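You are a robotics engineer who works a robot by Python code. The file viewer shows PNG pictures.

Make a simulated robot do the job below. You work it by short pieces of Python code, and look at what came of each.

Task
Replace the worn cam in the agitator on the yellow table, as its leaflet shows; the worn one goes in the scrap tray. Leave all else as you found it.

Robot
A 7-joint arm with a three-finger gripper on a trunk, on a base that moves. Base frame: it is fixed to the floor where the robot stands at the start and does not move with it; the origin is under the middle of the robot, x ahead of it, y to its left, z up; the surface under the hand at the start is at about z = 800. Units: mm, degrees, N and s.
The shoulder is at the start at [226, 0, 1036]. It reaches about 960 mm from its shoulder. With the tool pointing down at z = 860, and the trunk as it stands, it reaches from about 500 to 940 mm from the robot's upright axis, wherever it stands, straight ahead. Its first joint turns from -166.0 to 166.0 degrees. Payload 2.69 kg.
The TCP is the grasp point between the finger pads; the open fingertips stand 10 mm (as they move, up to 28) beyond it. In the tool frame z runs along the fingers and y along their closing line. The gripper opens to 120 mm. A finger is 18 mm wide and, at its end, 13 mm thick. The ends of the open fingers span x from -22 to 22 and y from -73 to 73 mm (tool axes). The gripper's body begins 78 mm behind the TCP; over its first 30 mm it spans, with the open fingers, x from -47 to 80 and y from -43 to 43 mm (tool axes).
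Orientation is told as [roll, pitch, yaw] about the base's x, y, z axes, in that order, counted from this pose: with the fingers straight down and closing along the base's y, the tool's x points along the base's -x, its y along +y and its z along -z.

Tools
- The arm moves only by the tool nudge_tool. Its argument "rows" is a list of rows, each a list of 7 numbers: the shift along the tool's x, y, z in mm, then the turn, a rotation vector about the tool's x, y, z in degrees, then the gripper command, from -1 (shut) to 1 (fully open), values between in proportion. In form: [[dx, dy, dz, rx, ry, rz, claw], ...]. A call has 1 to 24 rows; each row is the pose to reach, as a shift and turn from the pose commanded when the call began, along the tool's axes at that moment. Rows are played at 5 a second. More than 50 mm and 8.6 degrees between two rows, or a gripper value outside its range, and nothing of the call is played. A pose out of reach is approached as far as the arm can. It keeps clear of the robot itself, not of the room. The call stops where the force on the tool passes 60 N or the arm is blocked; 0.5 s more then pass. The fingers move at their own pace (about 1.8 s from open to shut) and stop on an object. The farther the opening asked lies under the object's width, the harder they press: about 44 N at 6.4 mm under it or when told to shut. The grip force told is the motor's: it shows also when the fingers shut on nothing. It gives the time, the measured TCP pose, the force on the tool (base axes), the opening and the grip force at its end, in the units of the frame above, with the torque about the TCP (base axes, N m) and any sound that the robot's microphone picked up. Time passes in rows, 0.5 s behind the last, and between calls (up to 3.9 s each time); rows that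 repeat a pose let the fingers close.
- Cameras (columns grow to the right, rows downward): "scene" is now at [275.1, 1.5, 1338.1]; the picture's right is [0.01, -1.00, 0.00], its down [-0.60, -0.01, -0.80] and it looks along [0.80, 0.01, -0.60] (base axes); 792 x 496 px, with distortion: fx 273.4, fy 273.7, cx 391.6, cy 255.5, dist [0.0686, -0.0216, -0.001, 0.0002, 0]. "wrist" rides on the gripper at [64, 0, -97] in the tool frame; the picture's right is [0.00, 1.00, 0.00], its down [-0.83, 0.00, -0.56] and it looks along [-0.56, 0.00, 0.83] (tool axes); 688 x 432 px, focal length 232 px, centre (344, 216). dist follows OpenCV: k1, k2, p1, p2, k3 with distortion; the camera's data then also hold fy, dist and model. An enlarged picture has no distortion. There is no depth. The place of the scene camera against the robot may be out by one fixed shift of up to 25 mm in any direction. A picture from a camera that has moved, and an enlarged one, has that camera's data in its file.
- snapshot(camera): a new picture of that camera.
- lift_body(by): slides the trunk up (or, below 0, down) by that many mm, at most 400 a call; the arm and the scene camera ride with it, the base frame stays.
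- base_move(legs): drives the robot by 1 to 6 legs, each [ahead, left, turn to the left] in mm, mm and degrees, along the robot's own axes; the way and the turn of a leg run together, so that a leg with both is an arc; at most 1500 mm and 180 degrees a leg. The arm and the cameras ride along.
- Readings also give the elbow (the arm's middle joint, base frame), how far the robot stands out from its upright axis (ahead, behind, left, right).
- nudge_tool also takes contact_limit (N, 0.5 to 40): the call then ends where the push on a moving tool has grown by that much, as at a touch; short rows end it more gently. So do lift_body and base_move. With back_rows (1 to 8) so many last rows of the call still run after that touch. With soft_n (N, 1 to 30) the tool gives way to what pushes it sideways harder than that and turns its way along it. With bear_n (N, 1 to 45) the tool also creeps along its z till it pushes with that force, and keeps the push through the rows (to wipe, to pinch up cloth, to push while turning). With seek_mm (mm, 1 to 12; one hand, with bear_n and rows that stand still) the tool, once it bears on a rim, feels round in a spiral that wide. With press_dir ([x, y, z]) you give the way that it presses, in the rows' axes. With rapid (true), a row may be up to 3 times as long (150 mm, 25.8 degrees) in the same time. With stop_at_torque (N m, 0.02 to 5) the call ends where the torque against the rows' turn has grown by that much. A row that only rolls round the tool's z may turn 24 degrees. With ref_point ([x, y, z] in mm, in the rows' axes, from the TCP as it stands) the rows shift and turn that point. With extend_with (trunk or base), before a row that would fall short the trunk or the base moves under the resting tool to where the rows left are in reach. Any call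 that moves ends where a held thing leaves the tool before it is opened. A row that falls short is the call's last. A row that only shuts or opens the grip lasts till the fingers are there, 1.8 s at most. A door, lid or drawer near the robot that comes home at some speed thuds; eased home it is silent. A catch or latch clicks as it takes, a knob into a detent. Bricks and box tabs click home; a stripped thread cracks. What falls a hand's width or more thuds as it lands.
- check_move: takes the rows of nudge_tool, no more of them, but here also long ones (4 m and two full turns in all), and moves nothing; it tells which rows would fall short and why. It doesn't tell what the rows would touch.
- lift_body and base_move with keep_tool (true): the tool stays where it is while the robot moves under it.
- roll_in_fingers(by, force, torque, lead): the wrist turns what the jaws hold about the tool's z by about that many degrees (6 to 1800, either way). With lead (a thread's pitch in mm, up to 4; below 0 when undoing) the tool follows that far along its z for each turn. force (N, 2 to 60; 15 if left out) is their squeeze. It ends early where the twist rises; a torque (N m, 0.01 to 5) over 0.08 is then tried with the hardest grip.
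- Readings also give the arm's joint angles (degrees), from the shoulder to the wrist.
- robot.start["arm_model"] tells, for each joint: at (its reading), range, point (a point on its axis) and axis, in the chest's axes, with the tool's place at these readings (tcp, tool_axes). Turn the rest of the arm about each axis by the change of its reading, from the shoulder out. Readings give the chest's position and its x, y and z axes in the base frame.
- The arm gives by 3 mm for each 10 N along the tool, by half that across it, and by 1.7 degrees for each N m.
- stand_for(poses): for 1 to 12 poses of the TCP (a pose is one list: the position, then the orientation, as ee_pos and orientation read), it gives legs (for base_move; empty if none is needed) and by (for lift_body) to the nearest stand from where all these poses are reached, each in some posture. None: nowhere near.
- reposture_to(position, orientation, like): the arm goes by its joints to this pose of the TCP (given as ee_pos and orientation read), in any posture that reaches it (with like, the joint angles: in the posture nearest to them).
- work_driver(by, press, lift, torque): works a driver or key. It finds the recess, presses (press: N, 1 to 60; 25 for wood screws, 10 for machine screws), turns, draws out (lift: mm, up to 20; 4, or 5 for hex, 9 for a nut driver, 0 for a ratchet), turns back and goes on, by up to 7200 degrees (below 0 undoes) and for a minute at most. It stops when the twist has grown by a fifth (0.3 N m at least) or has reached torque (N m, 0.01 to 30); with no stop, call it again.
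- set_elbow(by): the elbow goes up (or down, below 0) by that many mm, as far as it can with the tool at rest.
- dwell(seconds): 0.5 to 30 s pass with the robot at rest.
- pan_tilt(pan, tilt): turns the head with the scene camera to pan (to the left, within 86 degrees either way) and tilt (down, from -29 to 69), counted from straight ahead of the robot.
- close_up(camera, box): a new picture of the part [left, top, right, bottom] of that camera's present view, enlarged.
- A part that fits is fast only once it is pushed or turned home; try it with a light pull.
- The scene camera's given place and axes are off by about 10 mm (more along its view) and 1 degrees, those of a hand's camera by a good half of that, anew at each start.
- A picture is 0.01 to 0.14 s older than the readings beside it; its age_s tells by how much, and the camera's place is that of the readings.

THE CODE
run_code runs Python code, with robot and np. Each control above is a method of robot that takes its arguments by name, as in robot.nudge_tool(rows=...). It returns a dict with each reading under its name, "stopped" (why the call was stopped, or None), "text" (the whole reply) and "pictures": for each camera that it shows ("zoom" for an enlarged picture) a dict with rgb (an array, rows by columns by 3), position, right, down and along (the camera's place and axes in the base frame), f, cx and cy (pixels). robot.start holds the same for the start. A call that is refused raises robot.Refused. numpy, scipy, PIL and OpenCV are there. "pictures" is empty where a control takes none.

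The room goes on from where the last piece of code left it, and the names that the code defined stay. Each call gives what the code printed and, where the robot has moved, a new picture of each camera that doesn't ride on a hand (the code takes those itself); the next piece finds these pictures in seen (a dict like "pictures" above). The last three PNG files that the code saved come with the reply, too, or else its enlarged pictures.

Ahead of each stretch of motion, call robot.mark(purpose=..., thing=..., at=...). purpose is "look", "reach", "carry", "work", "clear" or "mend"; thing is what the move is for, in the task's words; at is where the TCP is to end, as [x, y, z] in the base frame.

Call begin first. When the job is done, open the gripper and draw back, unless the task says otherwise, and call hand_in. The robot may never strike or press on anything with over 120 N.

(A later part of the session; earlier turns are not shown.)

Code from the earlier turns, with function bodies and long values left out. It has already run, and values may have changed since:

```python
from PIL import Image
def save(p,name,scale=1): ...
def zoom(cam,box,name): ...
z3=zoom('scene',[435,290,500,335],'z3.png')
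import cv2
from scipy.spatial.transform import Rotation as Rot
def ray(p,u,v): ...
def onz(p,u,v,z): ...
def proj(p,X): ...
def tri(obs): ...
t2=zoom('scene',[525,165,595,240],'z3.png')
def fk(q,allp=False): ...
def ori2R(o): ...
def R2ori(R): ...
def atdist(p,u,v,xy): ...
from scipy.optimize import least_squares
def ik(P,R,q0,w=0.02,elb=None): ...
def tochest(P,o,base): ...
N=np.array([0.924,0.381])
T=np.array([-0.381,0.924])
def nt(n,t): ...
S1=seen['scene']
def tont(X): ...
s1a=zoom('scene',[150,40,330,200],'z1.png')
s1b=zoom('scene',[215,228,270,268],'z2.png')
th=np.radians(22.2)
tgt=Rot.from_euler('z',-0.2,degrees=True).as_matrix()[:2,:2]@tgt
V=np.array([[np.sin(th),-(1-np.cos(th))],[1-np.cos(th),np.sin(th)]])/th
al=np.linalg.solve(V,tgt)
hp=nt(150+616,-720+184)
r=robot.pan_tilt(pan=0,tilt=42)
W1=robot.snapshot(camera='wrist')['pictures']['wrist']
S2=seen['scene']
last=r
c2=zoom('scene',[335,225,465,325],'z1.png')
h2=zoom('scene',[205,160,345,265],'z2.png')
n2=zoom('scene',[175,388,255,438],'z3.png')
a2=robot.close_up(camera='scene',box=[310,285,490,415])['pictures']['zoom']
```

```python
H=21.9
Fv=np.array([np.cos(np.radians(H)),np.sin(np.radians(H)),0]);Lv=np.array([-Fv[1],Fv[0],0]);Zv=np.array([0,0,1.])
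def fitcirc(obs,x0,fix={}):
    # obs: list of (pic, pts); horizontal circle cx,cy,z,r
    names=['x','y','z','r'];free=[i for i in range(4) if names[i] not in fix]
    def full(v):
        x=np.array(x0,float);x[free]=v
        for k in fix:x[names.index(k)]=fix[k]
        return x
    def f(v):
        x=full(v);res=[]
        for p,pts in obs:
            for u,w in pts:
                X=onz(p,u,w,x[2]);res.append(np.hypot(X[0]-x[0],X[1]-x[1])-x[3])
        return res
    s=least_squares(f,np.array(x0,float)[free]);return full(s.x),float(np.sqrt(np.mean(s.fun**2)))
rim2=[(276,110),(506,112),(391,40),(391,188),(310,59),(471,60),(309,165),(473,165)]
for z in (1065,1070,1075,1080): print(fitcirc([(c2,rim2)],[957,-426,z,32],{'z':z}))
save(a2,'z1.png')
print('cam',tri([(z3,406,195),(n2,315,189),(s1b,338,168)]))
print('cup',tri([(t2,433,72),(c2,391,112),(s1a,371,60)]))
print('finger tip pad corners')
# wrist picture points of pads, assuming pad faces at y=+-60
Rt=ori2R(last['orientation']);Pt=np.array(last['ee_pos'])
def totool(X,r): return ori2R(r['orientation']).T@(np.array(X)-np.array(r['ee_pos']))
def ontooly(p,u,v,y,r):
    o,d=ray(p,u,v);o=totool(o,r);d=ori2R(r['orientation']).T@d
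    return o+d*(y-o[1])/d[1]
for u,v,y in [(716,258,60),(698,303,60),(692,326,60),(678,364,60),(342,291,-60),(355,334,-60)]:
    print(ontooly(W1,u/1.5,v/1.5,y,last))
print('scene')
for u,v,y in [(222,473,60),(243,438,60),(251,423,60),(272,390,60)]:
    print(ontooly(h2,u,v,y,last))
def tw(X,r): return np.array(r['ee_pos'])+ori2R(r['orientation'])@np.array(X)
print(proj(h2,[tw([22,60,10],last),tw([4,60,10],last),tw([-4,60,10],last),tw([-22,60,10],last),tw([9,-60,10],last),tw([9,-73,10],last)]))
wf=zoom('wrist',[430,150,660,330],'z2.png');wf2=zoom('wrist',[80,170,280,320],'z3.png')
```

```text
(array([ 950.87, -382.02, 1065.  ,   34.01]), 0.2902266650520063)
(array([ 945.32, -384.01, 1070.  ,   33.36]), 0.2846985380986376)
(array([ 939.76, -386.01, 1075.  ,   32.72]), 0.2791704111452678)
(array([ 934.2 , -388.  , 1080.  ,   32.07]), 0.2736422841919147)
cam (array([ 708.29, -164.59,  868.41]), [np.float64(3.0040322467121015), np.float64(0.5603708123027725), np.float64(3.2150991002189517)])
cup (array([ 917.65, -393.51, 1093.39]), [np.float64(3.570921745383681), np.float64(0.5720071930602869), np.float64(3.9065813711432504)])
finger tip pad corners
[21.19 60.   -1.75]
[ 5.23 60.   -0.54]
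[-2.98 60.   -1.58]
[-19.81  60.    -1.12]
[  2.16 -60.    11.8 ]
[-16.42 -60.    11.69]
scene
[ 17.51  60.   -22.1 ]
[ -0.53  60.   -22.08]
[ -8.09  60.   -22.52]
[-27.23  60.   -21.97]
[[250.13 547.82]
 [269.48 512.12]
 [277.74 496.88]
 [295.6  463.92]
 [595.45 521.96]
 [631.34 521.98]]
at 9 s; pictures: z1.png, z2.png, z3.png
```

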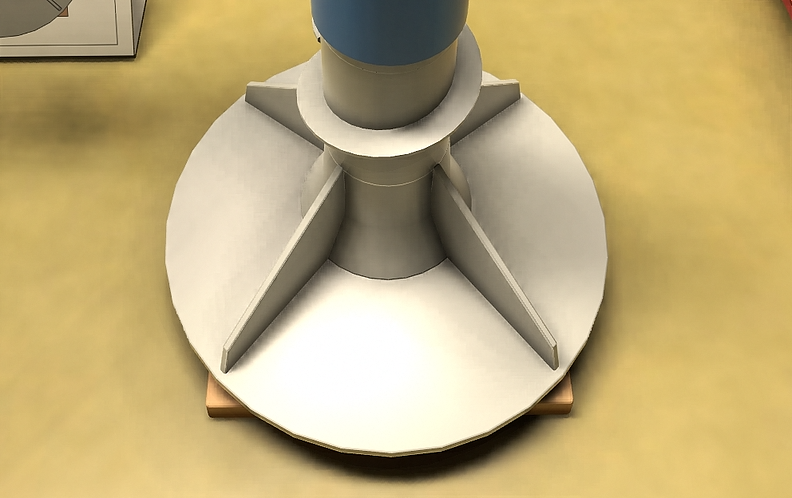

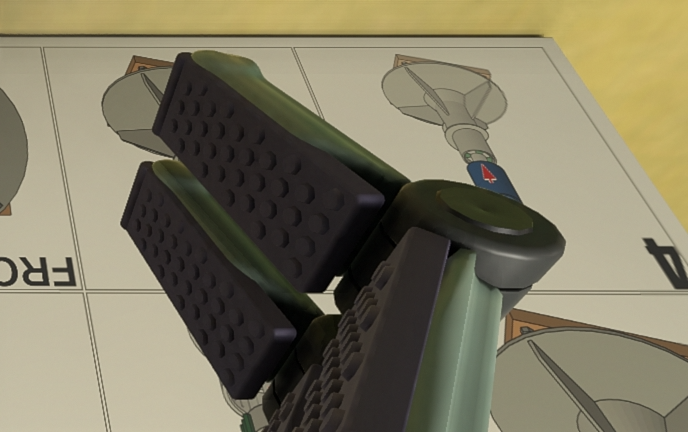

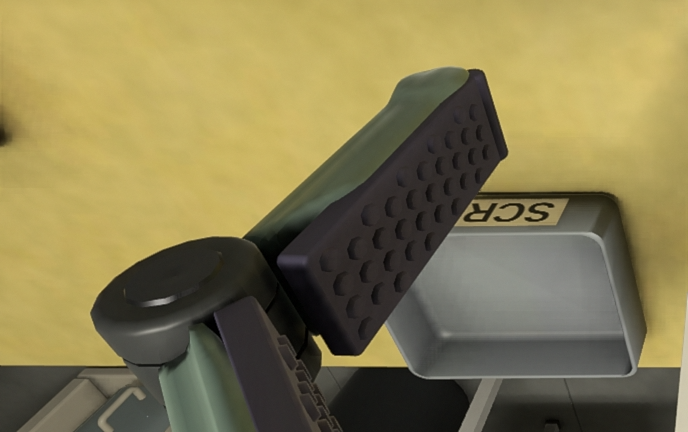

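```python
from scipy.interpolate import CubicSpline, PchipInterpolator
from scipy.spatial.transform import Slerp
LOG=[]
state=dict(claw=1.0)
def cur():
    return np.array(last['ee_pos'],float),ori2R(last['orientation'])
def w2c(w): return float(np.clip(w/60-1,-1,1))
def mkrows(poses,P0=None,Rc=None):
    if P0 is None: P0,Rc=cur()
    rows=[]
    for P,R,c in poses:
        rows.append([float(x) for x in [*(Rc.T@(P-P0)),*Rot.from_matrix(Rc.T@R).as_rotvec(degrees=True),c]])
    return rows
def path(wps,step=38,astep=7.5,ease=True,nmin=2):
    # wps: list of (pos, ori, claw); smooth curve from the present pose
    P0,Rc=cur();Ps=[P0]+[np.array(w[0],float) for w in wps];Rs=[Rc]+[ori2R(w[1]) for w in wps];Cs=[state['claw']]+[w[2] for w in wps]
    s=[0]
    for i in range(1,len(Ps)):
        s.append(s[-1]+max(np.linalg.norm(Ps[i]-Ps[i-1])/step,np.degrees(Rot.from_matrix(Rs[i-1].T@Rs[i]).magnitude())/astep,0.05))
    s=np.array(s);B=np.stack([Fv,Lv,Zv]);fp=PchipInterpolator(s,np.array(Ps)@B.T);sl=Slerp(s,Rot.from_matrix(np.array(Rs)))
    n=max(nmin,int(np.ceil(s[-1]))+(1 if ease else 0))
    while True:
        u=np.arange(1,n+1)/n
        if ease: u=0.55*u+0.45*(3*u**2-2*u**3)
        ss=np.clip(u*s[-1],0,s[-1])
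        poses=[(fp(x)@B,sl(x).as_matrix(),float(np.interp(x,s,Cs))) for x in ss]
        pp=[(P0,Rc)]+[(a,b) for a,b,c in poses]
        ok=all(np.linalg.norm(pp[i][0]-pp[i-1][0])<48 and np.degrees(Rot.from_matrix(pp[i-1][1].T@pp[i][1]).magnitude())<8.4 for i in range(1,len(pp)))
        if ok: return poses
        n+=1
def brief(r):
    ks=['t','ee_pos','orientation','wrist_force','ft_torque','width','grasp_force','joint angles','elbow','chest position']
    print('stopped:',r['stopped']);print(' | '.join(f'{k} {r.get(k)}' for k in ks))
    known=set(ks+['trunk travel left (down, up)','robot x, y, heading','stands out','chest axes','head pan, tilt'])
    for l in r['text'].split('\n'):
        if l.split(':')[0] not in known: print('  >',l)
def run(poses,**kw):
    global last
    rows=mkrows(poses);r=robot.nudge_tool(rows=rows,**kw);last=r;state['claw']=rows[-1][6];LOG.append(r);brief(r);return r
def check(poses): print(len(poses),robot.check_move(rows=mkrows(poses))['text'])
def snap(name='w.png',cam='wrist',scale=1.5):
    p=robot.snapshot(camera=cam)['pictures'][cam];p['r']=last
    if name: save(p,name,scale)
    return p
W1['r']=last
hov=np.array([921,-397,1122.]);P0,_=cur()
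pp=path([(P0+(hov-P0)*np.array([.17,.17,.68]),[0,0,H],1),(P0+(hov-P0)*np.array([.5,.5,.97]),[0,0,H],1),(hov,[0,0,H],1)])
for a,b,c in pp:print(a,(a-hov)@Lv)
check(pp)
```

```text
[ 910.72 -191.06 1023.96] 194.910311124774
[ 911.24 -201.43 1051.79] 185.0978090318002
[ 912.06 -217.96 1078.02] 169.45664450146344
[ 913.33 -243.21 1100.01] 145.55663648130795
[ 915.13 -279.44 1116.29] 111.26085727548248
[ 916.86 -314.05 1119.76] 78.51017549700794
[ 918.48 -346.56 1121.19] 47.73604373285877
[ 919.91 -375.09 1121.85] 20.740096065333006
[ 921. -397. 1122.] 0.0
9 every row is in reach
at 9 s; pictures: scene
```

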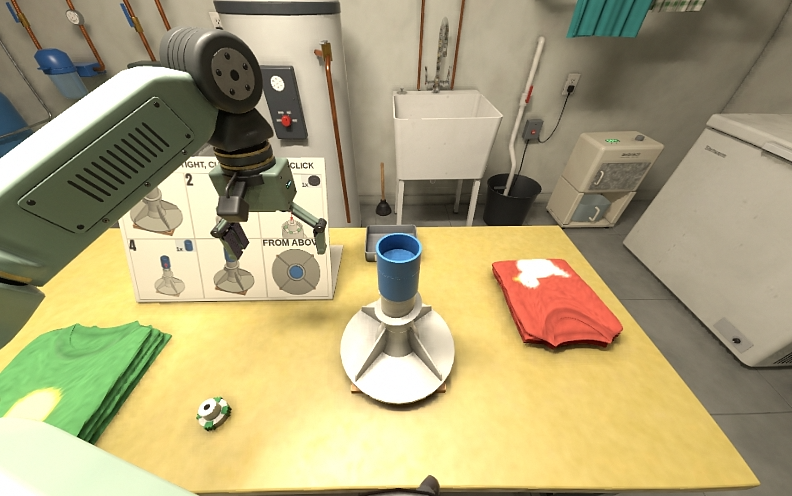

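```python
robot.mark(purpose='reach',thing='cup',at=hov.tolist())
r=run(pp);W2=snap()
h3=zoom('scene',[300,90,500,310],'z1.png');h3['r']=last
```

```text
stopped: None
t 10.9 | ee_pos [921.2, -397.5, 1122.6] | orientation [0.2, -0.1, 21.9] | wrist_force [0.4, 0.3, 0.7] | ft_torque [0.03, 0.04, 0.01] | width 120.1 | grasp_force 0.0 | joint angles [-68.8, 119.6, 52.9, 113.8, 46.4, 106.4, 118.2] | elbow [643.6, -199.3, 1235.3] | chest position [526.0, -540.6, 1036.9]
  > joints allow a turn about the tool's z of: [60.0, 0.0]
at 11 s; pictures: scene, w.png, z1.png
```

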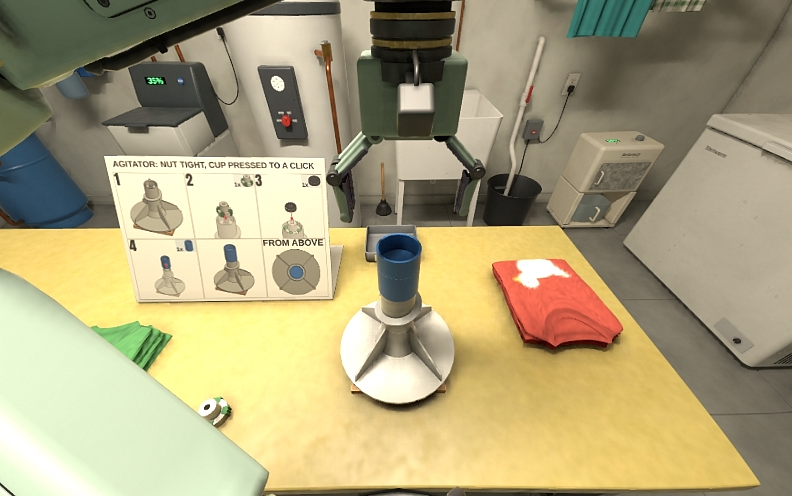

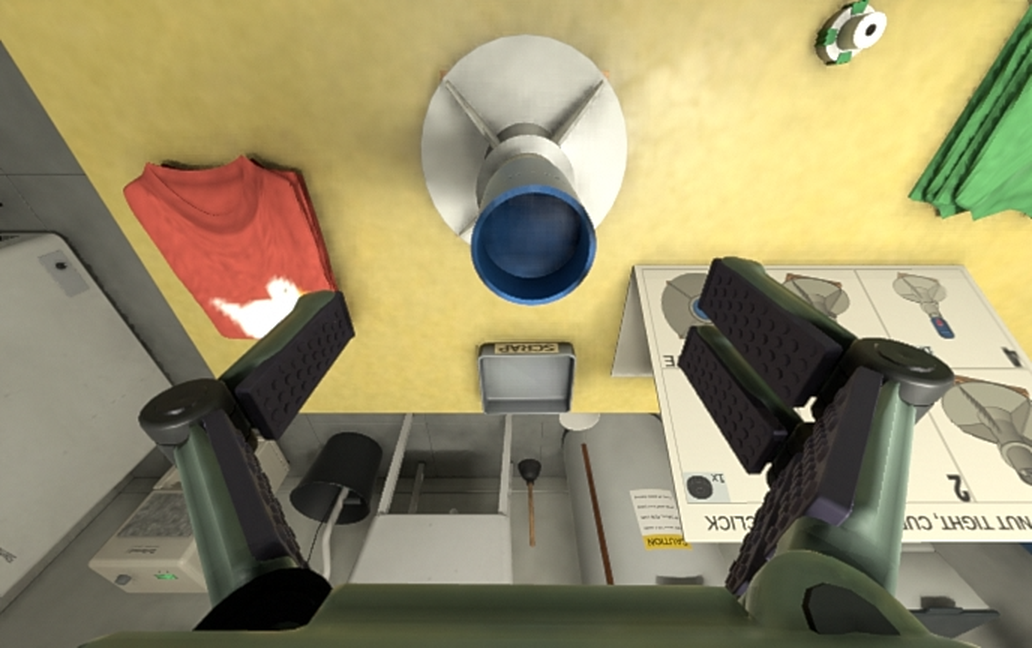

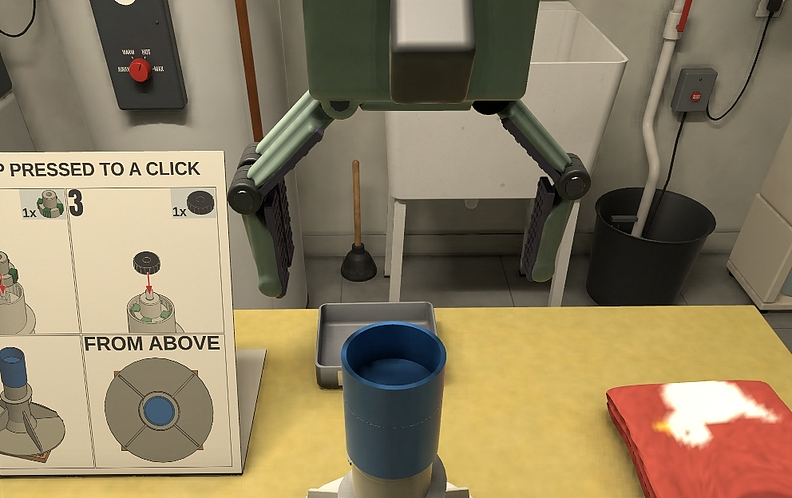

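```python
S3=seen['scene'];S3['r']=last
wc2=zoom('wrist',[290,100,420,215],'z1.png');wl2=zoom('wrist',[300,165,520,375],'z2.png');wn2=zoom('wrist',[525,0,610,50],'z3.png')
for p in (wc2,wl2,wn2):p['r']=last
```

```text
at 11 s; pictures: z1.png, z2.png, z3.png
```

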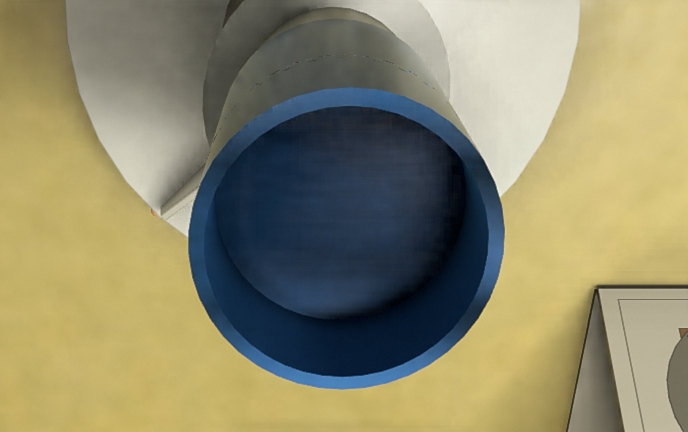

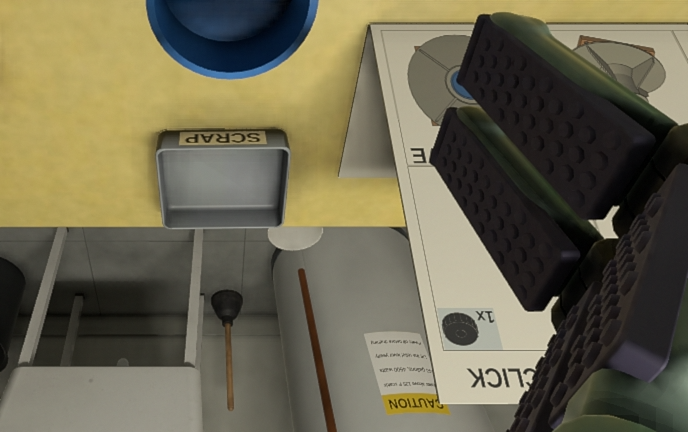

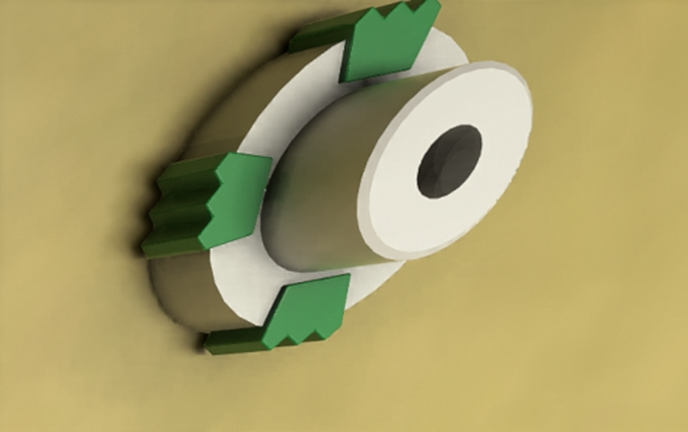

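```python
sl3=zoom('scene',[230,150,430,310],'z1.png');sf3=zoom('scene',[315,150,385,230],'z2.png');sg3=zoom('scene',[430,150,500,230],'z3.png')
for p in (sl3,sf3,sg3):p['r']=last
```

```text
at 11 s; pictures: z1.png, z2.png, z3.png
```

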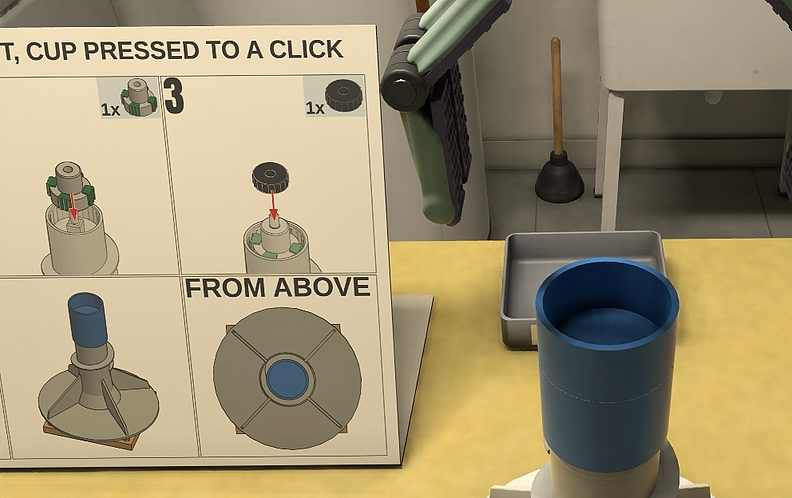

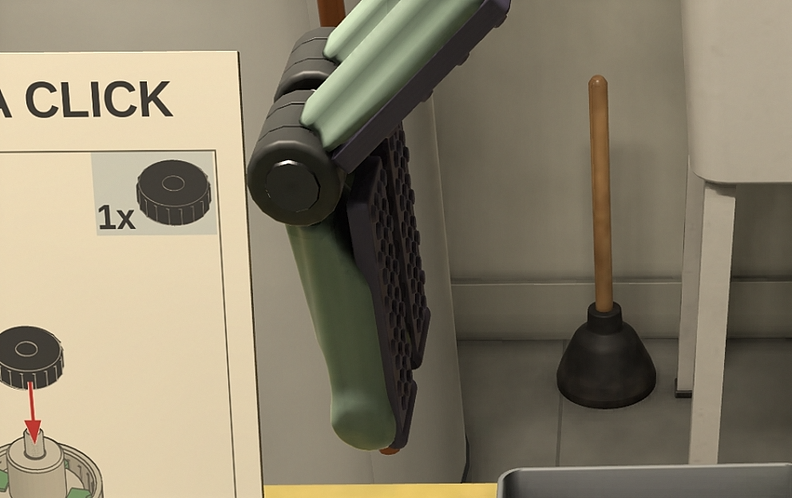

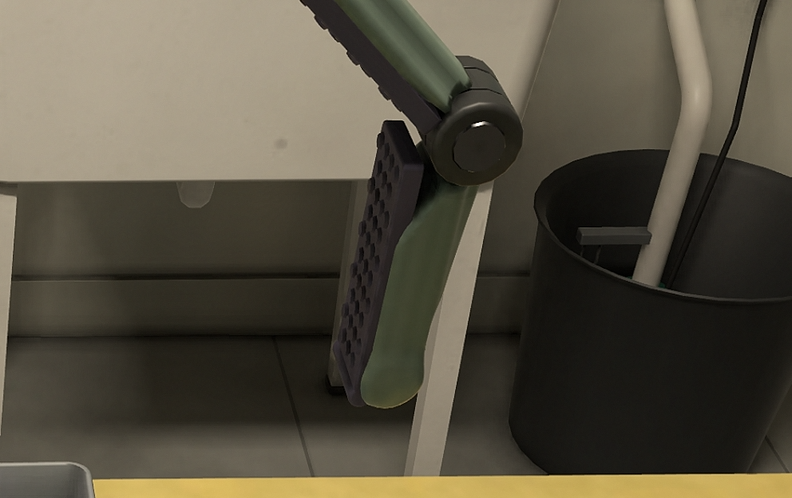

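```python
for p in (c2,h2,n2,a2,S2,wf,wf2):p['r']=W1['r']
CAL={'w':np.zeros(6),'s':np.zeros(6)}
def kind(p): return 'w' if np.linalg.norm(np.array(p['position'])-np.array(p['r']['ee_pos']))<140 else 's'
def cal(p,C=None):
    C=CAL if C is None else C
    c=C[kind(p)];A=np.stack([p['right'],p['down'],p['along']],1)
    U,_,Vt=np.linalg.svd(A);A=U@Vt
    q=dict(p);q['position']=np.array(p['position'])+A@c[:3];A2=A@Rot.from_rotvec(np.radians(c[3:])).as_matrix()
    q['right'],q['down'],q['along']=A2.T;return q
PT={'A':[(sl3,401,465),(wc2,598,289),(W1,464/1.5,249/1.5),(c2,61,371)],
'B':[(sl3,377,26),(wl2,439,403),(sf3,238,51)],
'C':[(sl3,433,296),(wl2,340,177),(c2,113,101),(h2,711,404)],
'D':[(sl3,555,38),(wl2,231,410),(sf3,598,77)],
'E':[(n2,315,189),(wn2,449,161)],
'G':[(sl3,270,173),(W1,563/1.5,519/1.5),(sf3,26,349)],
'H':[(sl3,287,379),(W1,553/1.5,313/1.5)],
'I':[(S2,138,301),(W1,946/1.5,249/1.5),(W2,963/1.5,266/1.5)]}
def edgefit(p,pts,win=5):
    return pts
rimw=[(189,243),(504,238),(350,87),(346,389),(238,131),(457,129),(232,346),(462,344)]
CIRC={'cup':([921,-397,1068,32],[(c2,rim2),(wc2,rimw)])}
KN=[(1,h2,117,354),(1,sf3,291,186),(1,wf,484,212),(-1,h2,595,324),(-1,sg3,478,148),(-1,wf2,164,285)]
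PD=[(13,1,1,wf,178,54),(13,-1,1,wf,153,131),(-13,1,1,wf,140,162),(-13,-1,1,wf,121,224),(0,1,-1,wf2,483,71),(0,-1,-1,wf2,508,154),
(13,1,1,h2,222,473),(13,-1,1,h2,243,438),(-13,1,1,h2,251,423),(-13,-1,1,h2,272,390)]
def ang(p,X,u,v):
    o,d=ray(p,u,v);e=X-o;e=e/np.linalg.norm(e);c=np.cross(d,e)
    return c*1000   # mrad
def bundle(verbose=True):
    keys=list(PT);ck=list(CIRC)
    x0=np.concatenate([CAL['w'],CAL['s'],[24,72,-35,8.5,10,60.5,13]]+[tri([(cal(p),u,v) for p,u,v in PT[k]])[0] for k in keys]+[CIRC[k][0] for k in ck])
    def f(x,parts=False):
        C={'w':x[:6],'s':x[6:12]};kx,ky,kz,a,zt,yp,off=x[12:19];res={};cache={}
        def cp(p):
            if id(p) not in cache:cache[id(p)]=cal(p,C)
            return cache[id(p)]
        for i,k in enumerate(keys):
            X=x[19+3*i:22+3*i];res[k]=np.concatenate([ang(cp(p),X,u,v)/(2.5 if p['f']<300 else 1.5) for p,u,v in PT[k]])
        j=19+3*len(keys)
        for i,k in enumerate(ck):
            c=x[j+4*i:j+4*i+4];rr=[]
            for p,pts in CIRC[k][1]:
                for u,v in pts:
                    X=onz(cp(p),u,v,c[2]);rr.append((np.hypot(*(X[:2]-c[:2]))-c[3])/0.5)
            res['c'+k]=np.array(rr)
        res['kn']=np.concatenate([ang(cp(p),tw([kx if s>0 else kx-off,s*ky,kz],p['r']),u,v)/3 for s,p,u,v in KN])
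        res['pd']=np.concatenate([ang(cp(p),tw([xc/13*off+sa*a,s*yp,zt],p['r']),u,v)/5 for xc,sa,s,p,u,v in PD])
        res['prior']=np.concatenate([x[:3]/4,x[3:6]/0.5,x[6:9]/20,x[9:12]/1.0,[(zt-10)/1.5,(yp-60.5)/1,(off-13)/0.5,(a-8.5)/1]])
        return res if parts else np.concatenate(list(res.values()))
    s=least_squares(f,x0);x=s.x;CAL['w']=x[:6].copy();CAL['s']=x[6:12].copy()
    sd=np.sqrt(np.diag(np.linalg.inv(s.jac.T@s.jac)))
    print('w',x[:6],sd[:6]);print('s',x[6:12],sd[6:12]);print('hand',x[12:19])
    rs=f(x,True);out={}
    for i,k in enumerate(keys):out[k]=x[19+3*i:22+3*i];print(k,out[k],np.abs(rs[k]).max().round(1))
    j=19+3*len(keys)
    for i,k in enumerate(ck):out[k]=x[j+4*i:j+4*i+4];print(k,out[k],sd[j+4*i:j+4*i+4],np.abs(rs['c'+k]).max().round(1))
    print(np.abs(rs['kn']).max(),np.abs(rs['pd']).max());return out
B=bundle()
```

```text
w [-2.68 -5.13  0.4   0.1  -0.26  0.09] [0.57 0.97 1.91 0.25 0.2  0.14]
s [-0.34 26.19 23.61 -0.12 -0.31  0.21] [1.65 2.23 2.53 0.26 0.25 0.18]
hand [ 23.09  73.49 -41.79   8.87   9.35  60.54  12.95]
A [ 975.01 -212.53  799.81] 0.8
B [1117.15 -154.76 1062.09] 0.4
C [1153.16 -139.15  798.26] 0.2
D [4062.82 1030.43 -334.45] 0.1
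E [ 706.06 -162.12  834.24] 0.0
G [1038.23 -106.62  985.1 ] 0.2
H [ 975.1  -130.75  858.98] 0.4
I [816.79 176.66 805.01] 0.4
cup [ 912.75 -393.22 1062.19   29.57] [1.1  0.55 2.39 0.32] 1.1
0.9341804251847274 0.607540977342047
at 11 s; pictures: none, as the robot has not moved
```

```python
AX=np.array([912.8,-393.2])
robot.mark(purpose='reach',thing='cup',at=[*AX.tolist(),1047])
r=run(path([([*AX,1092],[0,0,H],w2c(100)),([*AX,1047],[0,0,H],w2c(80))],step=18))
def zr(cam,box,name):
    p=zoom(cam,box,name) if name else robot.close_up(camera=cam,box=box)['pictures']['zoom']
    p['r']=last;return p
wc3=zr('wrist',[220,110,490,320],'z1.png');sc3=zr('scene',[325,205,475,315],'z2.png')
```

```text
stopped: None
t 12.6 | ee_pos [913.9, -390.4, 1046.3] | orientation [-0.3, 0.1, 21.8] | wrist_force [-0.1, -0.1, 0.5] | ft_torque [0.02, -0.03, -0.01] | width 80.2 | grasp_force 0.0 | joint angles [-70.7, 112.9, 57.8, 124.2, 52.5, 100.5, 116.1] | elbow [634.4, -174.2, 1194.2] | chest position [525.8, -540.7, 1036.9]
  > joints allow a turn about the tool's z of: [60.0, -10.0]
at 13 s; pictures: scene, z1.png, z2.png
```

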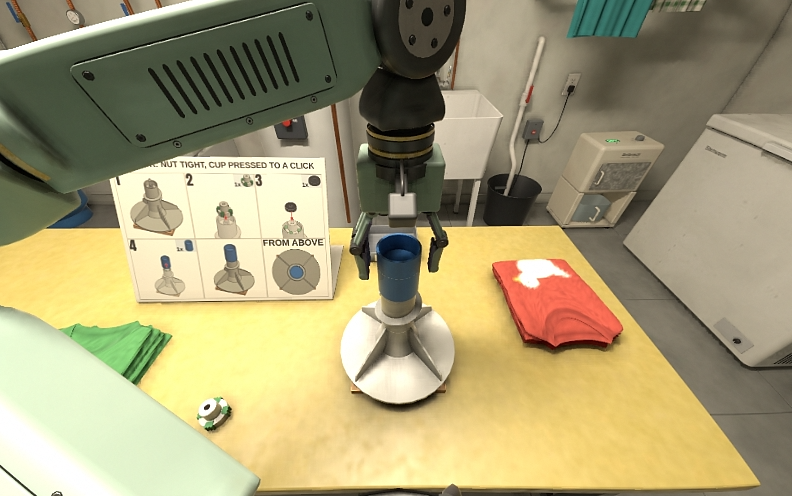

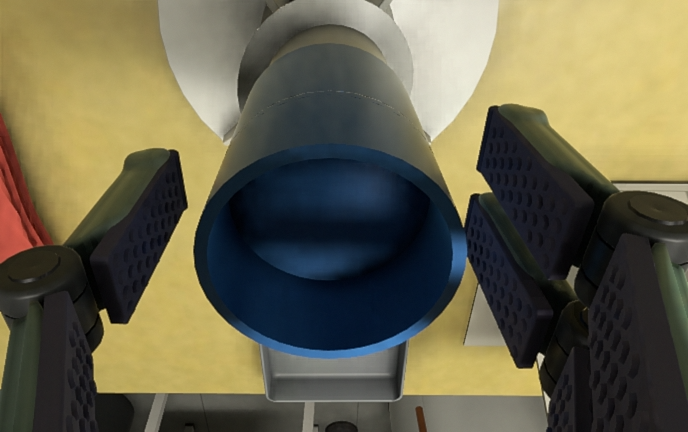

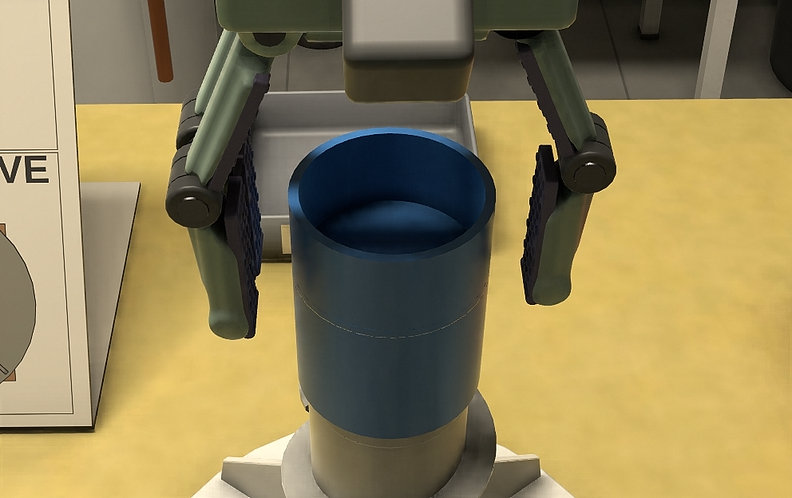

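```python
from scipy.ndimage import map_coordinates, gaussian_filter
def circ3(c,n=90,a0=0,a1=360):
    a=np.radians(np.linspace(a0,a1,n,endpoint=(a1-a0<360)));return np.stack([c[0]+c[3]*np.cos(a),c[1]+c[3]*np.sin(a),np.full(n,c[2])],1)
def overlay(p,curves,name,scale=1.5,pts=[]):
    im=cv2.resize(np.ascontiguousarray(p['rgb']),None,fx=scale,fy=scale,interpolation=cv2.INTER_CUBIC);q=cal(p)
    for c in curves:
        for u,v in proj(q,c):cv2.circle(im,(int(round((u+.5)*scale-.5)),int(round((v+.5)*scale-.5))),1,(255,0,0),-1)
    for X in pts:
        u,v=proj(q,X)[0];cv2.drawMarker(im,(int(round((u+.5)*scale-.5)),int(round((v+.5)*scale-.5))),(255,0,255),cv2.MARKER_CROSS,14,1)
    Image.fromarray(im).save(name)
rim3=[(194,252),(466,245),(332,143),(332,358),(235,173),(425,170),(228,322),(435,320)]
rims3=[(288,194),(495,194),(392,128),(392,262)]
print(robot.snapshot(camera='wrist')['text'])
CIRC['cup'][1].extend([(wc3,rim3),(sc3,rims3)])
B=bundle()
overlay(wc3,[circ3(B['cup'])],'z1.png');overlay(sc3,[circ3(B['cup']),circ3(B['cup']+[0,0,-77,0])],'z2.png')
print(totool(B['cup'][:3],last))
```

```text
taken
w [-2.89 -4.99  0.46  0.19 -0.23  0.2 ] [0.5  0.92 1.9  0.2  0.17 0.13]
s [-2.75 29.23 21.2   0.04 -0.01  0.54] [1.36 1.88 2.2  0.22 0.2  0.14]
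hand [ 22.33  74.58 -40.84   8.86   9.42  60.53  12.87]
A [ 974.73 -212.52  799.21] 0.9
B [1114.82 -157.82 1063.43] 0.4
C [1149.63 -143.06  802.34] 0.5
D [2519.29  328.56  410.  ] 0.1
E [ 705.26 -160.61  833.4 ] 0.3
G [1039.35 -106.36  984.33] 0.1
H [ 975.1  -130.81  858.61] 0.4
I [817.36 171.85 809.14] 0.4
cup [ 914.05 -392.36 1058.04   30.14] [0.97 0.47 1.98 0.22] 1.3
2.1711489610712342 0.710233242794367
[  0.61  -1.93 -11.73]
at 13 s; pictures: z1.png, z2.png
```

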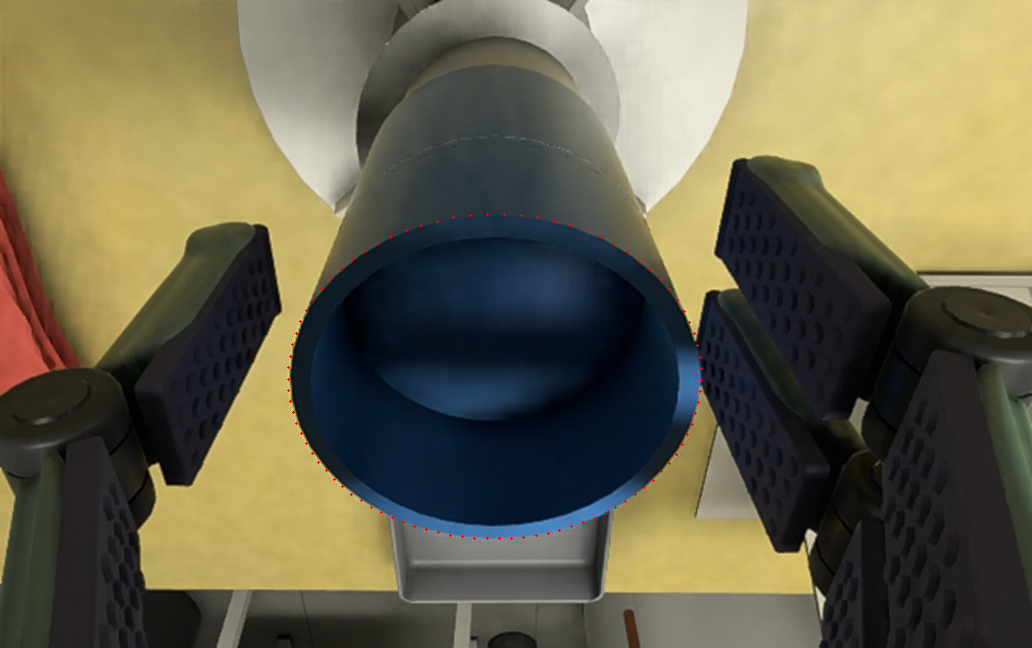

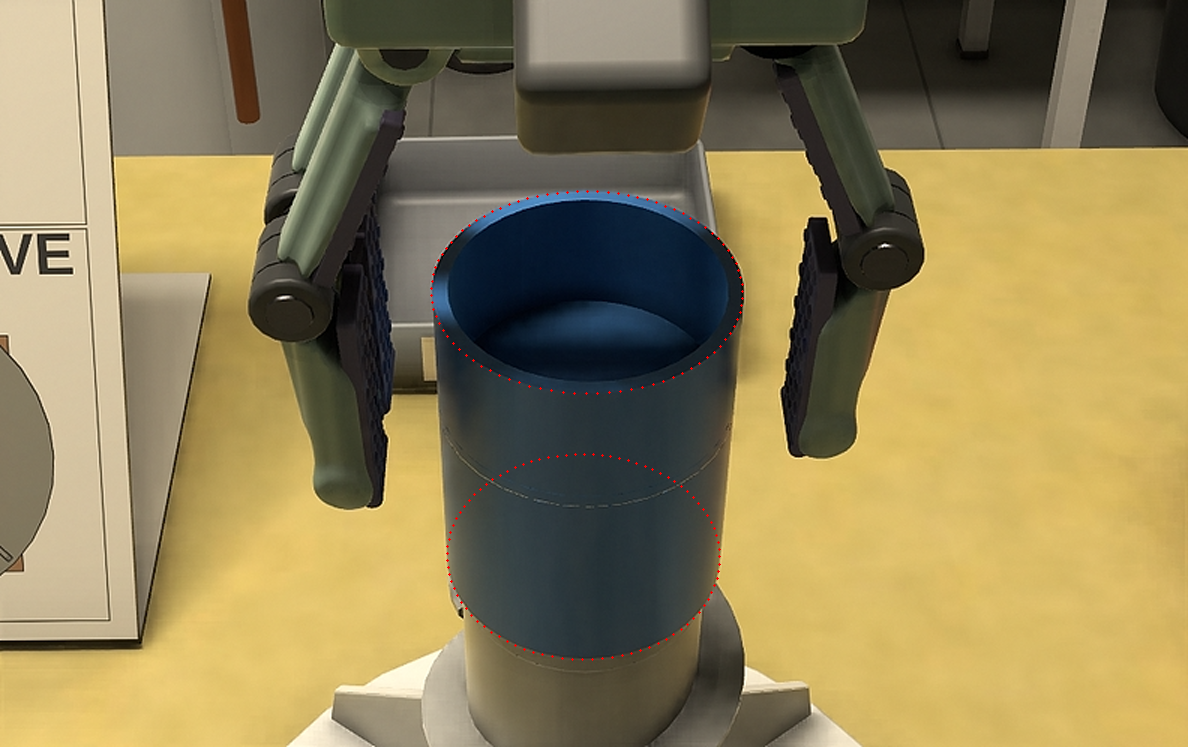

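```python
def raw(rows,**kw):
    global last
    r=robot.nudge_tool(rows=[[float(x) for x in row] for row in rows],**kw);last=r;state['claw']=rows[-1][6];LOG.append(r);brief(r);return r
robot.mark(purpose='reach',thing='cup',at=[914,-392.4,1043])
r=raw([[0.6,-1.9,3,0,0,0,w2c(70)],[0.6,-1.9,3,0,0,0,-1]])
wc4=zr('wrist',[220,110,490,320],'z1.png')
```

```text
stopped: None
t 13.7 | ee_pos [913.1, -392.9, 1044.9] | orientation [0.1, -0.1, 22.1] | wrist_force [-2.0, 3.8, 3.7] | ft_torque [0.02, 0.04, -0.01] | width 59.6 | grasp_force 41.9 | joint angles [-70.3, 113.0, 58.2, 124.5, 52.7, 100.4, 115.6] | elbow [636.7, -178.1, 1193.8] | chest position [525.6, -540.5, 1036.9]
  > joints allow a turn about the tool's z of: [60.0, -10.0]
  > heard: pop
at 14 s; pictures: scene, z1.png
```

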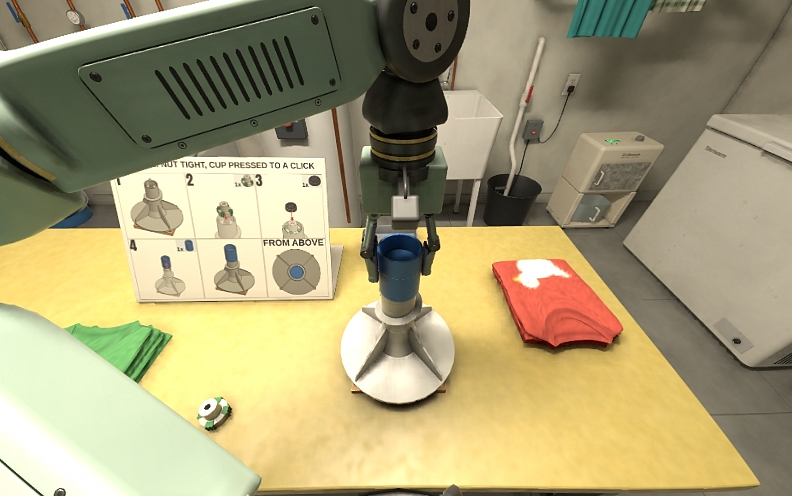

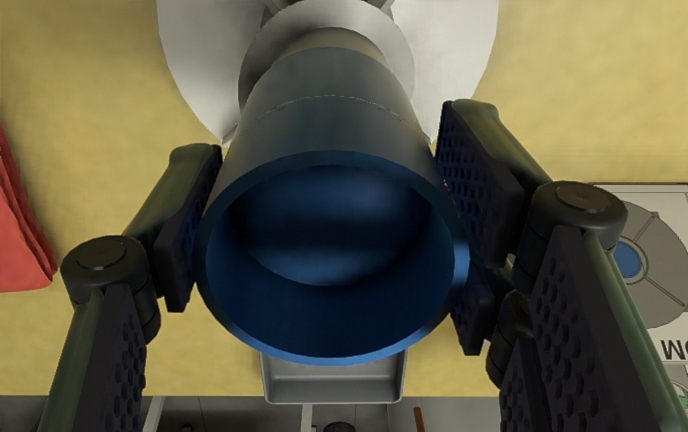

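```python
Gcup=last
robot.mark(purpose='work',thing='cup',at=[913.3,-392.6,1104])
r=raw([[0,0,-z,0,0,0,-1] for z in (4,10,20,32,44,54,60)],contact_limit=35)
wc5=zr('wrist',[220,60,490,320],'z1.png');sc5=zr('scene',[335,185,465,325],'z2.png')
```

```text
stopped: None
t 16.5 | ee_pos [913.2, -393.8, 1103.7] | orientation [-0.2, 0.0, 22.0] | wrist_force [-0.6, -1.5, -0.2] | ft_torque [0.02, 0.03, -0.03] | width 59.6 | grasp_force 41.1 | joint angles [-70.0, 117.2, 53.2, 117.1, 47.4, 105.2, 117.5] | elbow [634.7, -191.3, 1217.5] | chest position [525.8, -540.8, 1036.9]
  > joints allow a turn about the tool's z of: [60.0, 0.0]
at 16 s; pictures: scene, z1.png, z2.png
```

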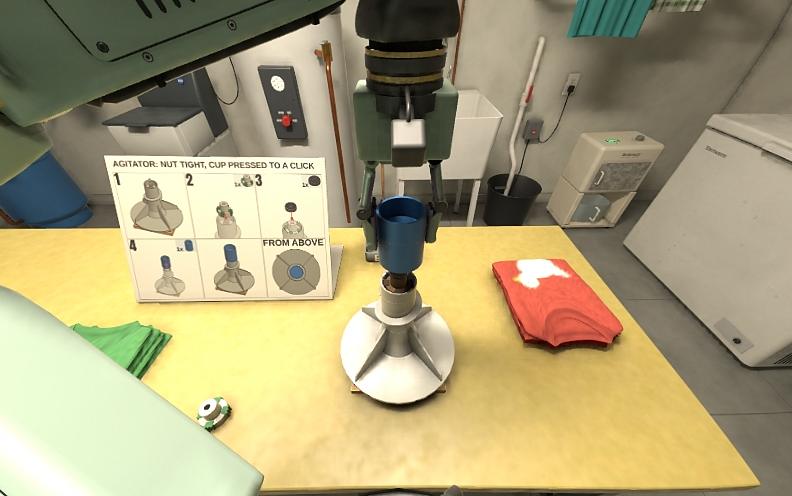

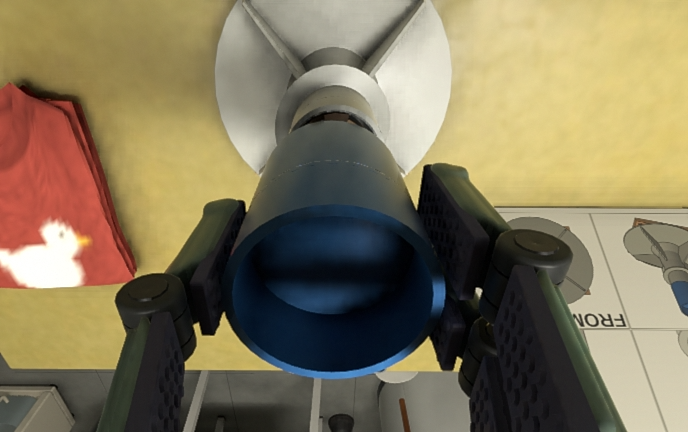

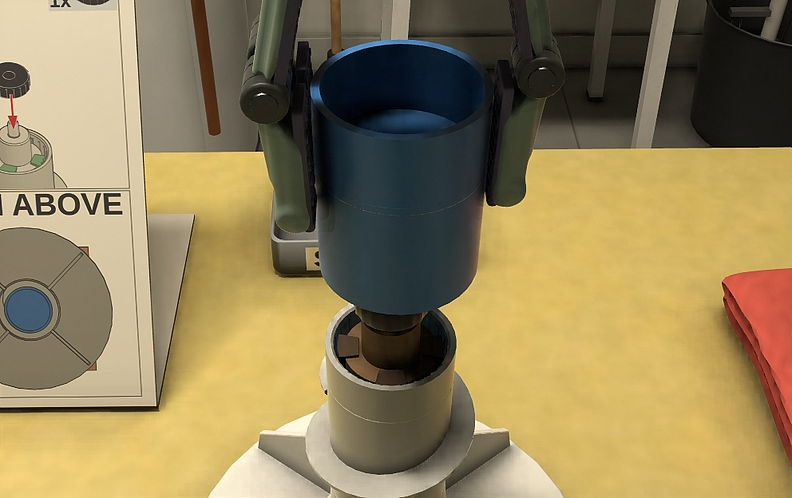

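```python
AX=np.array([913.5,-392.5]);A3=np.array([*AX,0])
def FL(X): X=np.array(X,float)-A3;return np.array([X@Fv,X@Lv,X[2]])
def W(f,l,z): return A3+f*Fv+l*Lv+z*Zv
q=cal(S3)
for n,(u,v,z) in dict(red1=(524,343,800),red2=(494,275,800),red3=(556,349,800),skirtL=(341,348,825),skirtR=(455,348,825),board=(446,394,800),edge=(400,487,800),cam=(207,408,835),green=(172,337,800),leaf=(333,299,800),trayFL=(366,262,800),trayBL=(368,226,832),trayBR=(416,226,832)).items():print(n,FL(onz(q,u,v,z)))
spot=W(-40,-175,0)
def at(P,z): return np.array([P[0],P[1],z])
pp=path([(W(-12,-70,1106),[0,0,H],-1),(W(-32,-150,1070),[0,0,H],-1),(at(spot,980),[0,0,H],-1),(at(spot,874),[0,0,H],-1)])
for a,b,c in pp:print(FL(a))
check(pp)
qq=np.array(last['joint angles']);b=(407.6,-587.8,H)
for a,Rr,c in pp[::2]+[pp[-1]]:
    p_,r_,Rb,c_=tochest(a,R2ori(Rr),b);qq,e=ik(p_,r_,qq);pts=fk(qq,True)[2]@Rb.T+c_;print(qq.round(),FL(pts[3]).round(),FL(pts[5]).round())
```

```text
red1 [  11.58 -246.64  800.  ]
red2 [ 194.35 -242.23  800.  ]
red3 [  -0.62 -301.47  800.  ]
skirtL [-10.51 104.56 825.  ]
skirtR [ -13.01 -105.3   825.  ]
board [-82.53 -80.45 800.  ]
edge [-200.19    1.66  800.  ]
cam [-108.55  291.53  835.  ]
green [ 36.69 445.28 800.  ]
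leaf [124.56 143.72 800.  ]
trayFL [245.96  76.07 800.  ]
trayBL [361.21  75.05 832.  ]
trayBR [358.62 -61.57 832.  ]
[  -3.87  -23.21 1105.25]
[  -8.46  -51.15 1105.95]
[ -14.84  -83.42 1104.76]
[ -24.14 -121.49 1091.62]
[ -32.   -149.99 1070.02]
[ -36.75 -165.17 1037.05]
[ -39.72 -174.17  994.92]
[ -40.   -175.    957.85]
[ -40.   -175.    924.62]
[ -40.   -175.    896.11]
[ -40. -175.  874.]
11 every row is in reach
[-67. 120.  53. 117.  46. 104. 115.] [-172.  278. 1231.] [  -4.  -23. 1341.]
[-60. 124.  55. 117.  44. 100. 108.] [-145.  243. 1253.] [ -15.  -83. 1340.]
[-48. 124.  60. 120.  46.  95.  96.] [ -97.  202. 1251.] [ -32. -150. 1305.]
[-43. 123.  69. 127.  52.  85.  91.] [ -74.  186. 1240.] [ -40. -174. 1230.]
[-40. 120.  79. 133.  61.  78.  88.] [ -55.  181. 1220.] [ -40. -175. 1160.]
[-37. 117.  87. 135.  68.  73.  85.] [ -40.  174. 1203.] [ -40. -175. 1109.]
[-37. 117.  87. 135.  68.  73.  85.] [ -40.  174. 1203.] [ -40. -175. 1109.]
at 16 s; pictures: scene
```

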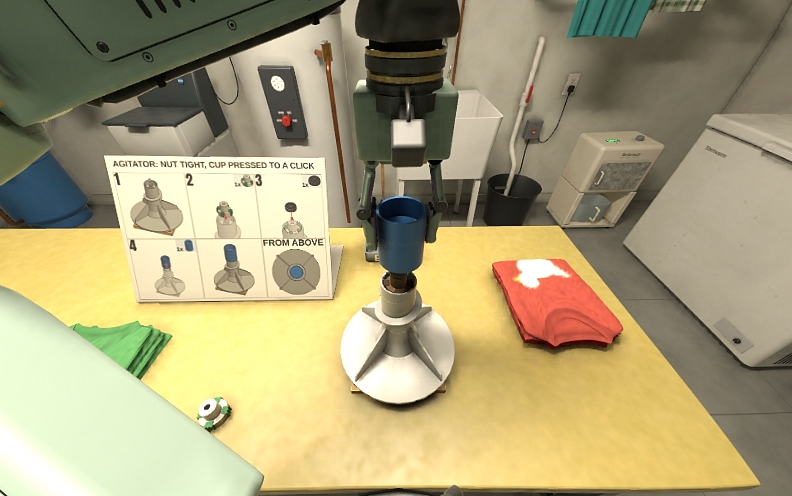

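```python
CUPS=W(25,215,0)
pp=path([(W(6,70,1104),[0,0,H],-1),(W(16,165,1055),[0,0,H],-1),(W(24,212,965),[0,0,H],-1),(at(CUPS,872),[0,0,H],-1)])
check(pp)
check([(W(-55,165,810),ori2R([0,0,H]),-1)])
robot.mark(purpose='carry',thing='cup',at=at(CUPS,863).tolist())
r=run(pp)
r=raw([[0,0,z,0,0,0,-1] for z in (4,7,9,11,13,15)],contact_limit=4)
S4=robot.snapshot(camera='scene')['pictures']['scene'];S4['r']=last
sn4=zr('scene',[365,255,433,310],'z1.png');sc4=zr('scene',[200,240,350,380],'z2.png')
```

```text
11 every row is in reach
1 every row is in reach
stopped: None
t 19.2 | ee_pos [856.7, -181.8, 872.4] | orientation [0.0, 0.1, 21.9] | wrist_force [0.0, 0.3, -0.1] | ft_torque [-0.01, 0.01, -0.02] | width 59.6 | grasp_force 41.9 | joint angles [-93.9, 97.0, 82.6, 123.2, 80.0, 92.4, 150.0] | elbow [494.3, -163.7, 1087.2] | chest position [525.6, -539.9, 1037.5]
  > joints allow a turn about the tool's z of: [20.0, -160.0]
stopped: stopped in row 6: the force on the tool changed by as much as was asked; the commanded pose now lies on the row's line, as far along as the tool got
t 20.8 | ee_pos [855.2, -184.3, 862.3] | orientation [0.0, 0.1, 21.9] | wrist_force [0.6, -0.4, -0.6] | ft_torque [0.0, 0.02, 0.02] | width 59.6 | grasp_force 41.3 | joint angles [-93.8, 96.4, 83.7, 123.6, 81.1, 91.7, 149.6] | elbow [496.8, -164.1, 1083.7] | chest position [525.7, -539.9, 1037.5]
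  > joints allow a turn about the tool's z of: [20.0, -190.0]
  > stopped in row 6: the force on the tool changed by as much as was asked; the commanded pose now lies on the row's line, as far along as the tool got
at 21 s; pictures: scene, z1.png, z2.png
```

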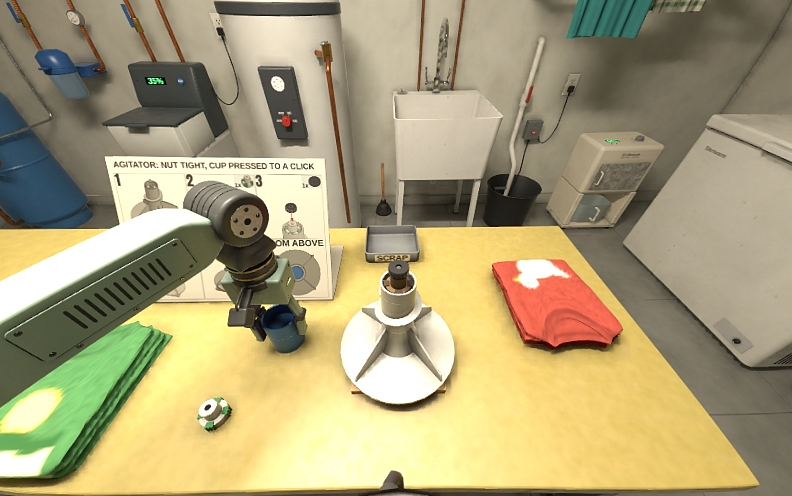

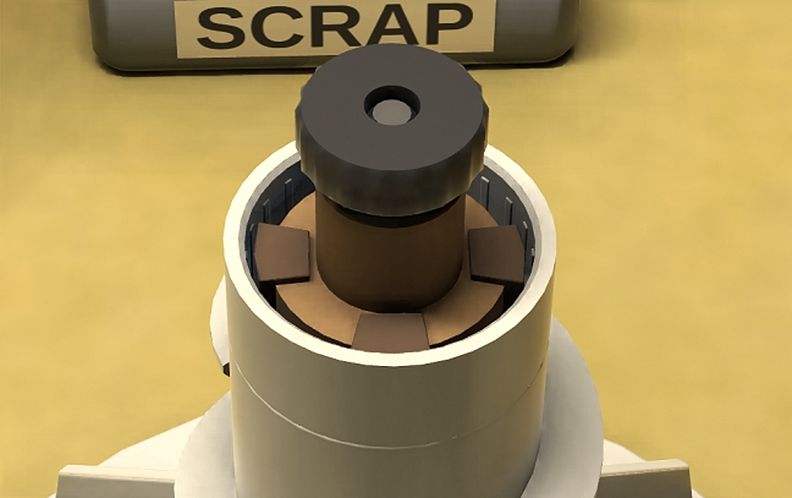

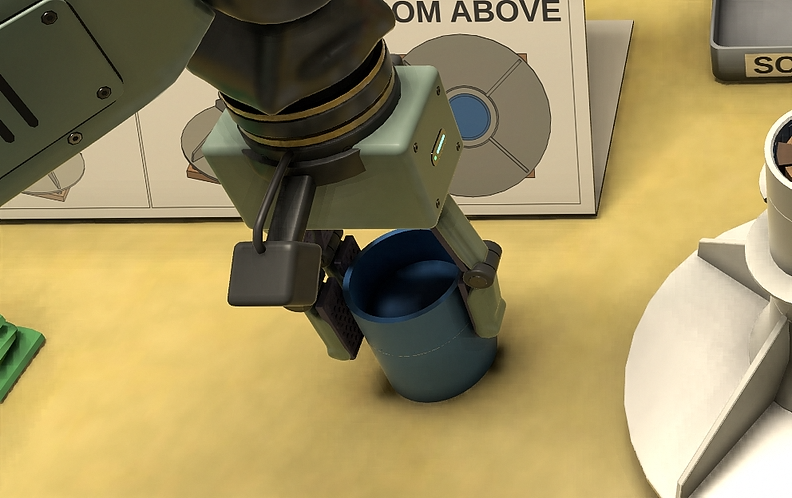

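```python
Pcup=last;print(FL(last['ee_pos']))
def onaxis(p,u,v,ax=None):
    ax=AX if ax is None else ax
    o,d=ray(cal(p),u,v);s=((ax-o[:2])@d[:2])/(d[:2]@d[:2]);return o+d*s
print('nut top',FL(onaxis(sn4,392,105)))
zt=onaxis(sn4,392,105)[2]
c,e=fitcirc([(cal(sn4),[(300,107),(484,107),(392,43),(392,170)])],[*AX,zt,15],{'z':zt});print(FL(c[:3]),c[3],e)
c,e=fitcirc([(cal(sn4),[(364,105),(421,105),(392,86),(392,125)])],[*AX,zt,5],{'z':zt});print('hole',FL(c[:3]),c[3],e)
for z in (990,993,996):
    c,e=fitcirc([(cal(sn4),[(224,243),(556,243),(390,366),(270,328),(510,328),(296,141),(486,146)])],[*AX,z,26],{'z':z});print('barrel',FL(c[:3]),c[3],e)
def onF(p,u,v,f):
    o,d=ray(cal(p),u,v);s=(f-(o-A3)@Fv)/(d@Fv);return FL(o+d*s)
print('nut bottom',onF(sn4,392,215,-15),'hub top',onF(sn4,392,228,-12),'hub bottom',onF(sn4,392,312,-12))
zd=onF(sn4,392,312,-12)[2]+0.5
for u,v in [(258,224),(309,231),(310,276),(255,279),(469,232),(517,225),(524,279),(470,277),(361,313),(423,314)]:
    X=FL(onz(cal(sn4),u,v,zd));print(X,np.degrees(np.arctan2(X[1],X[0])).round(1),np.hypot(*X[:2]).round(1))
overlay(sn4,[circ3([*AX,zt,14.3]),circ3([*AX,993,26.5])],'z1.png')
```

```text
[ 23.56 214.92 862.3 ]
nut top [  -0.     -0.11 1024.05]
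[   0.04   -0.1  1024.05] 14.14006379703703 0.09913224320821226
hole [  -0.08   -0.19 1024.05] 4.3630788517364305 0.049766960687459096
barrel [  3.53  -0.06 990.  ] 27.29275648195707 0.12072463415705996
barrel [  0.77   0.05 993.  ] 27.022796027131637 0.1195305122895736
barrel [ -1.98   0.15 996.  ] 26.75283556761631 0.11833639042210747
nut bottom [ -15.      0.22 1015.24] hub top [ -12.      0.07 1009.09] hub bottom [-12.    -0.12 989.31]
[  7.09  21.62 989.81] 71.8 22.8
[  5.39  13.15 989.81] 67.7 14.2
[ -4.54  13.02 989.81] 109.2 13.8
[ -5.06  21.96 989.81] 103.0 22.5
[  4.75 -13.33 989.81] -70.4 14.2
[  6.2  -21.37 989.81] -73.8 22.3
[ -5.72 -21.73 989.81] -104.8 22.5
[ -5.16 -12.99 989.81] -111.7 14.0
[-12.57   4.87 989.81] 158.8 13.5
[-12.93  -5.06 989.81] -158.6 13.9
at 21 s; pictures: z1.png
```

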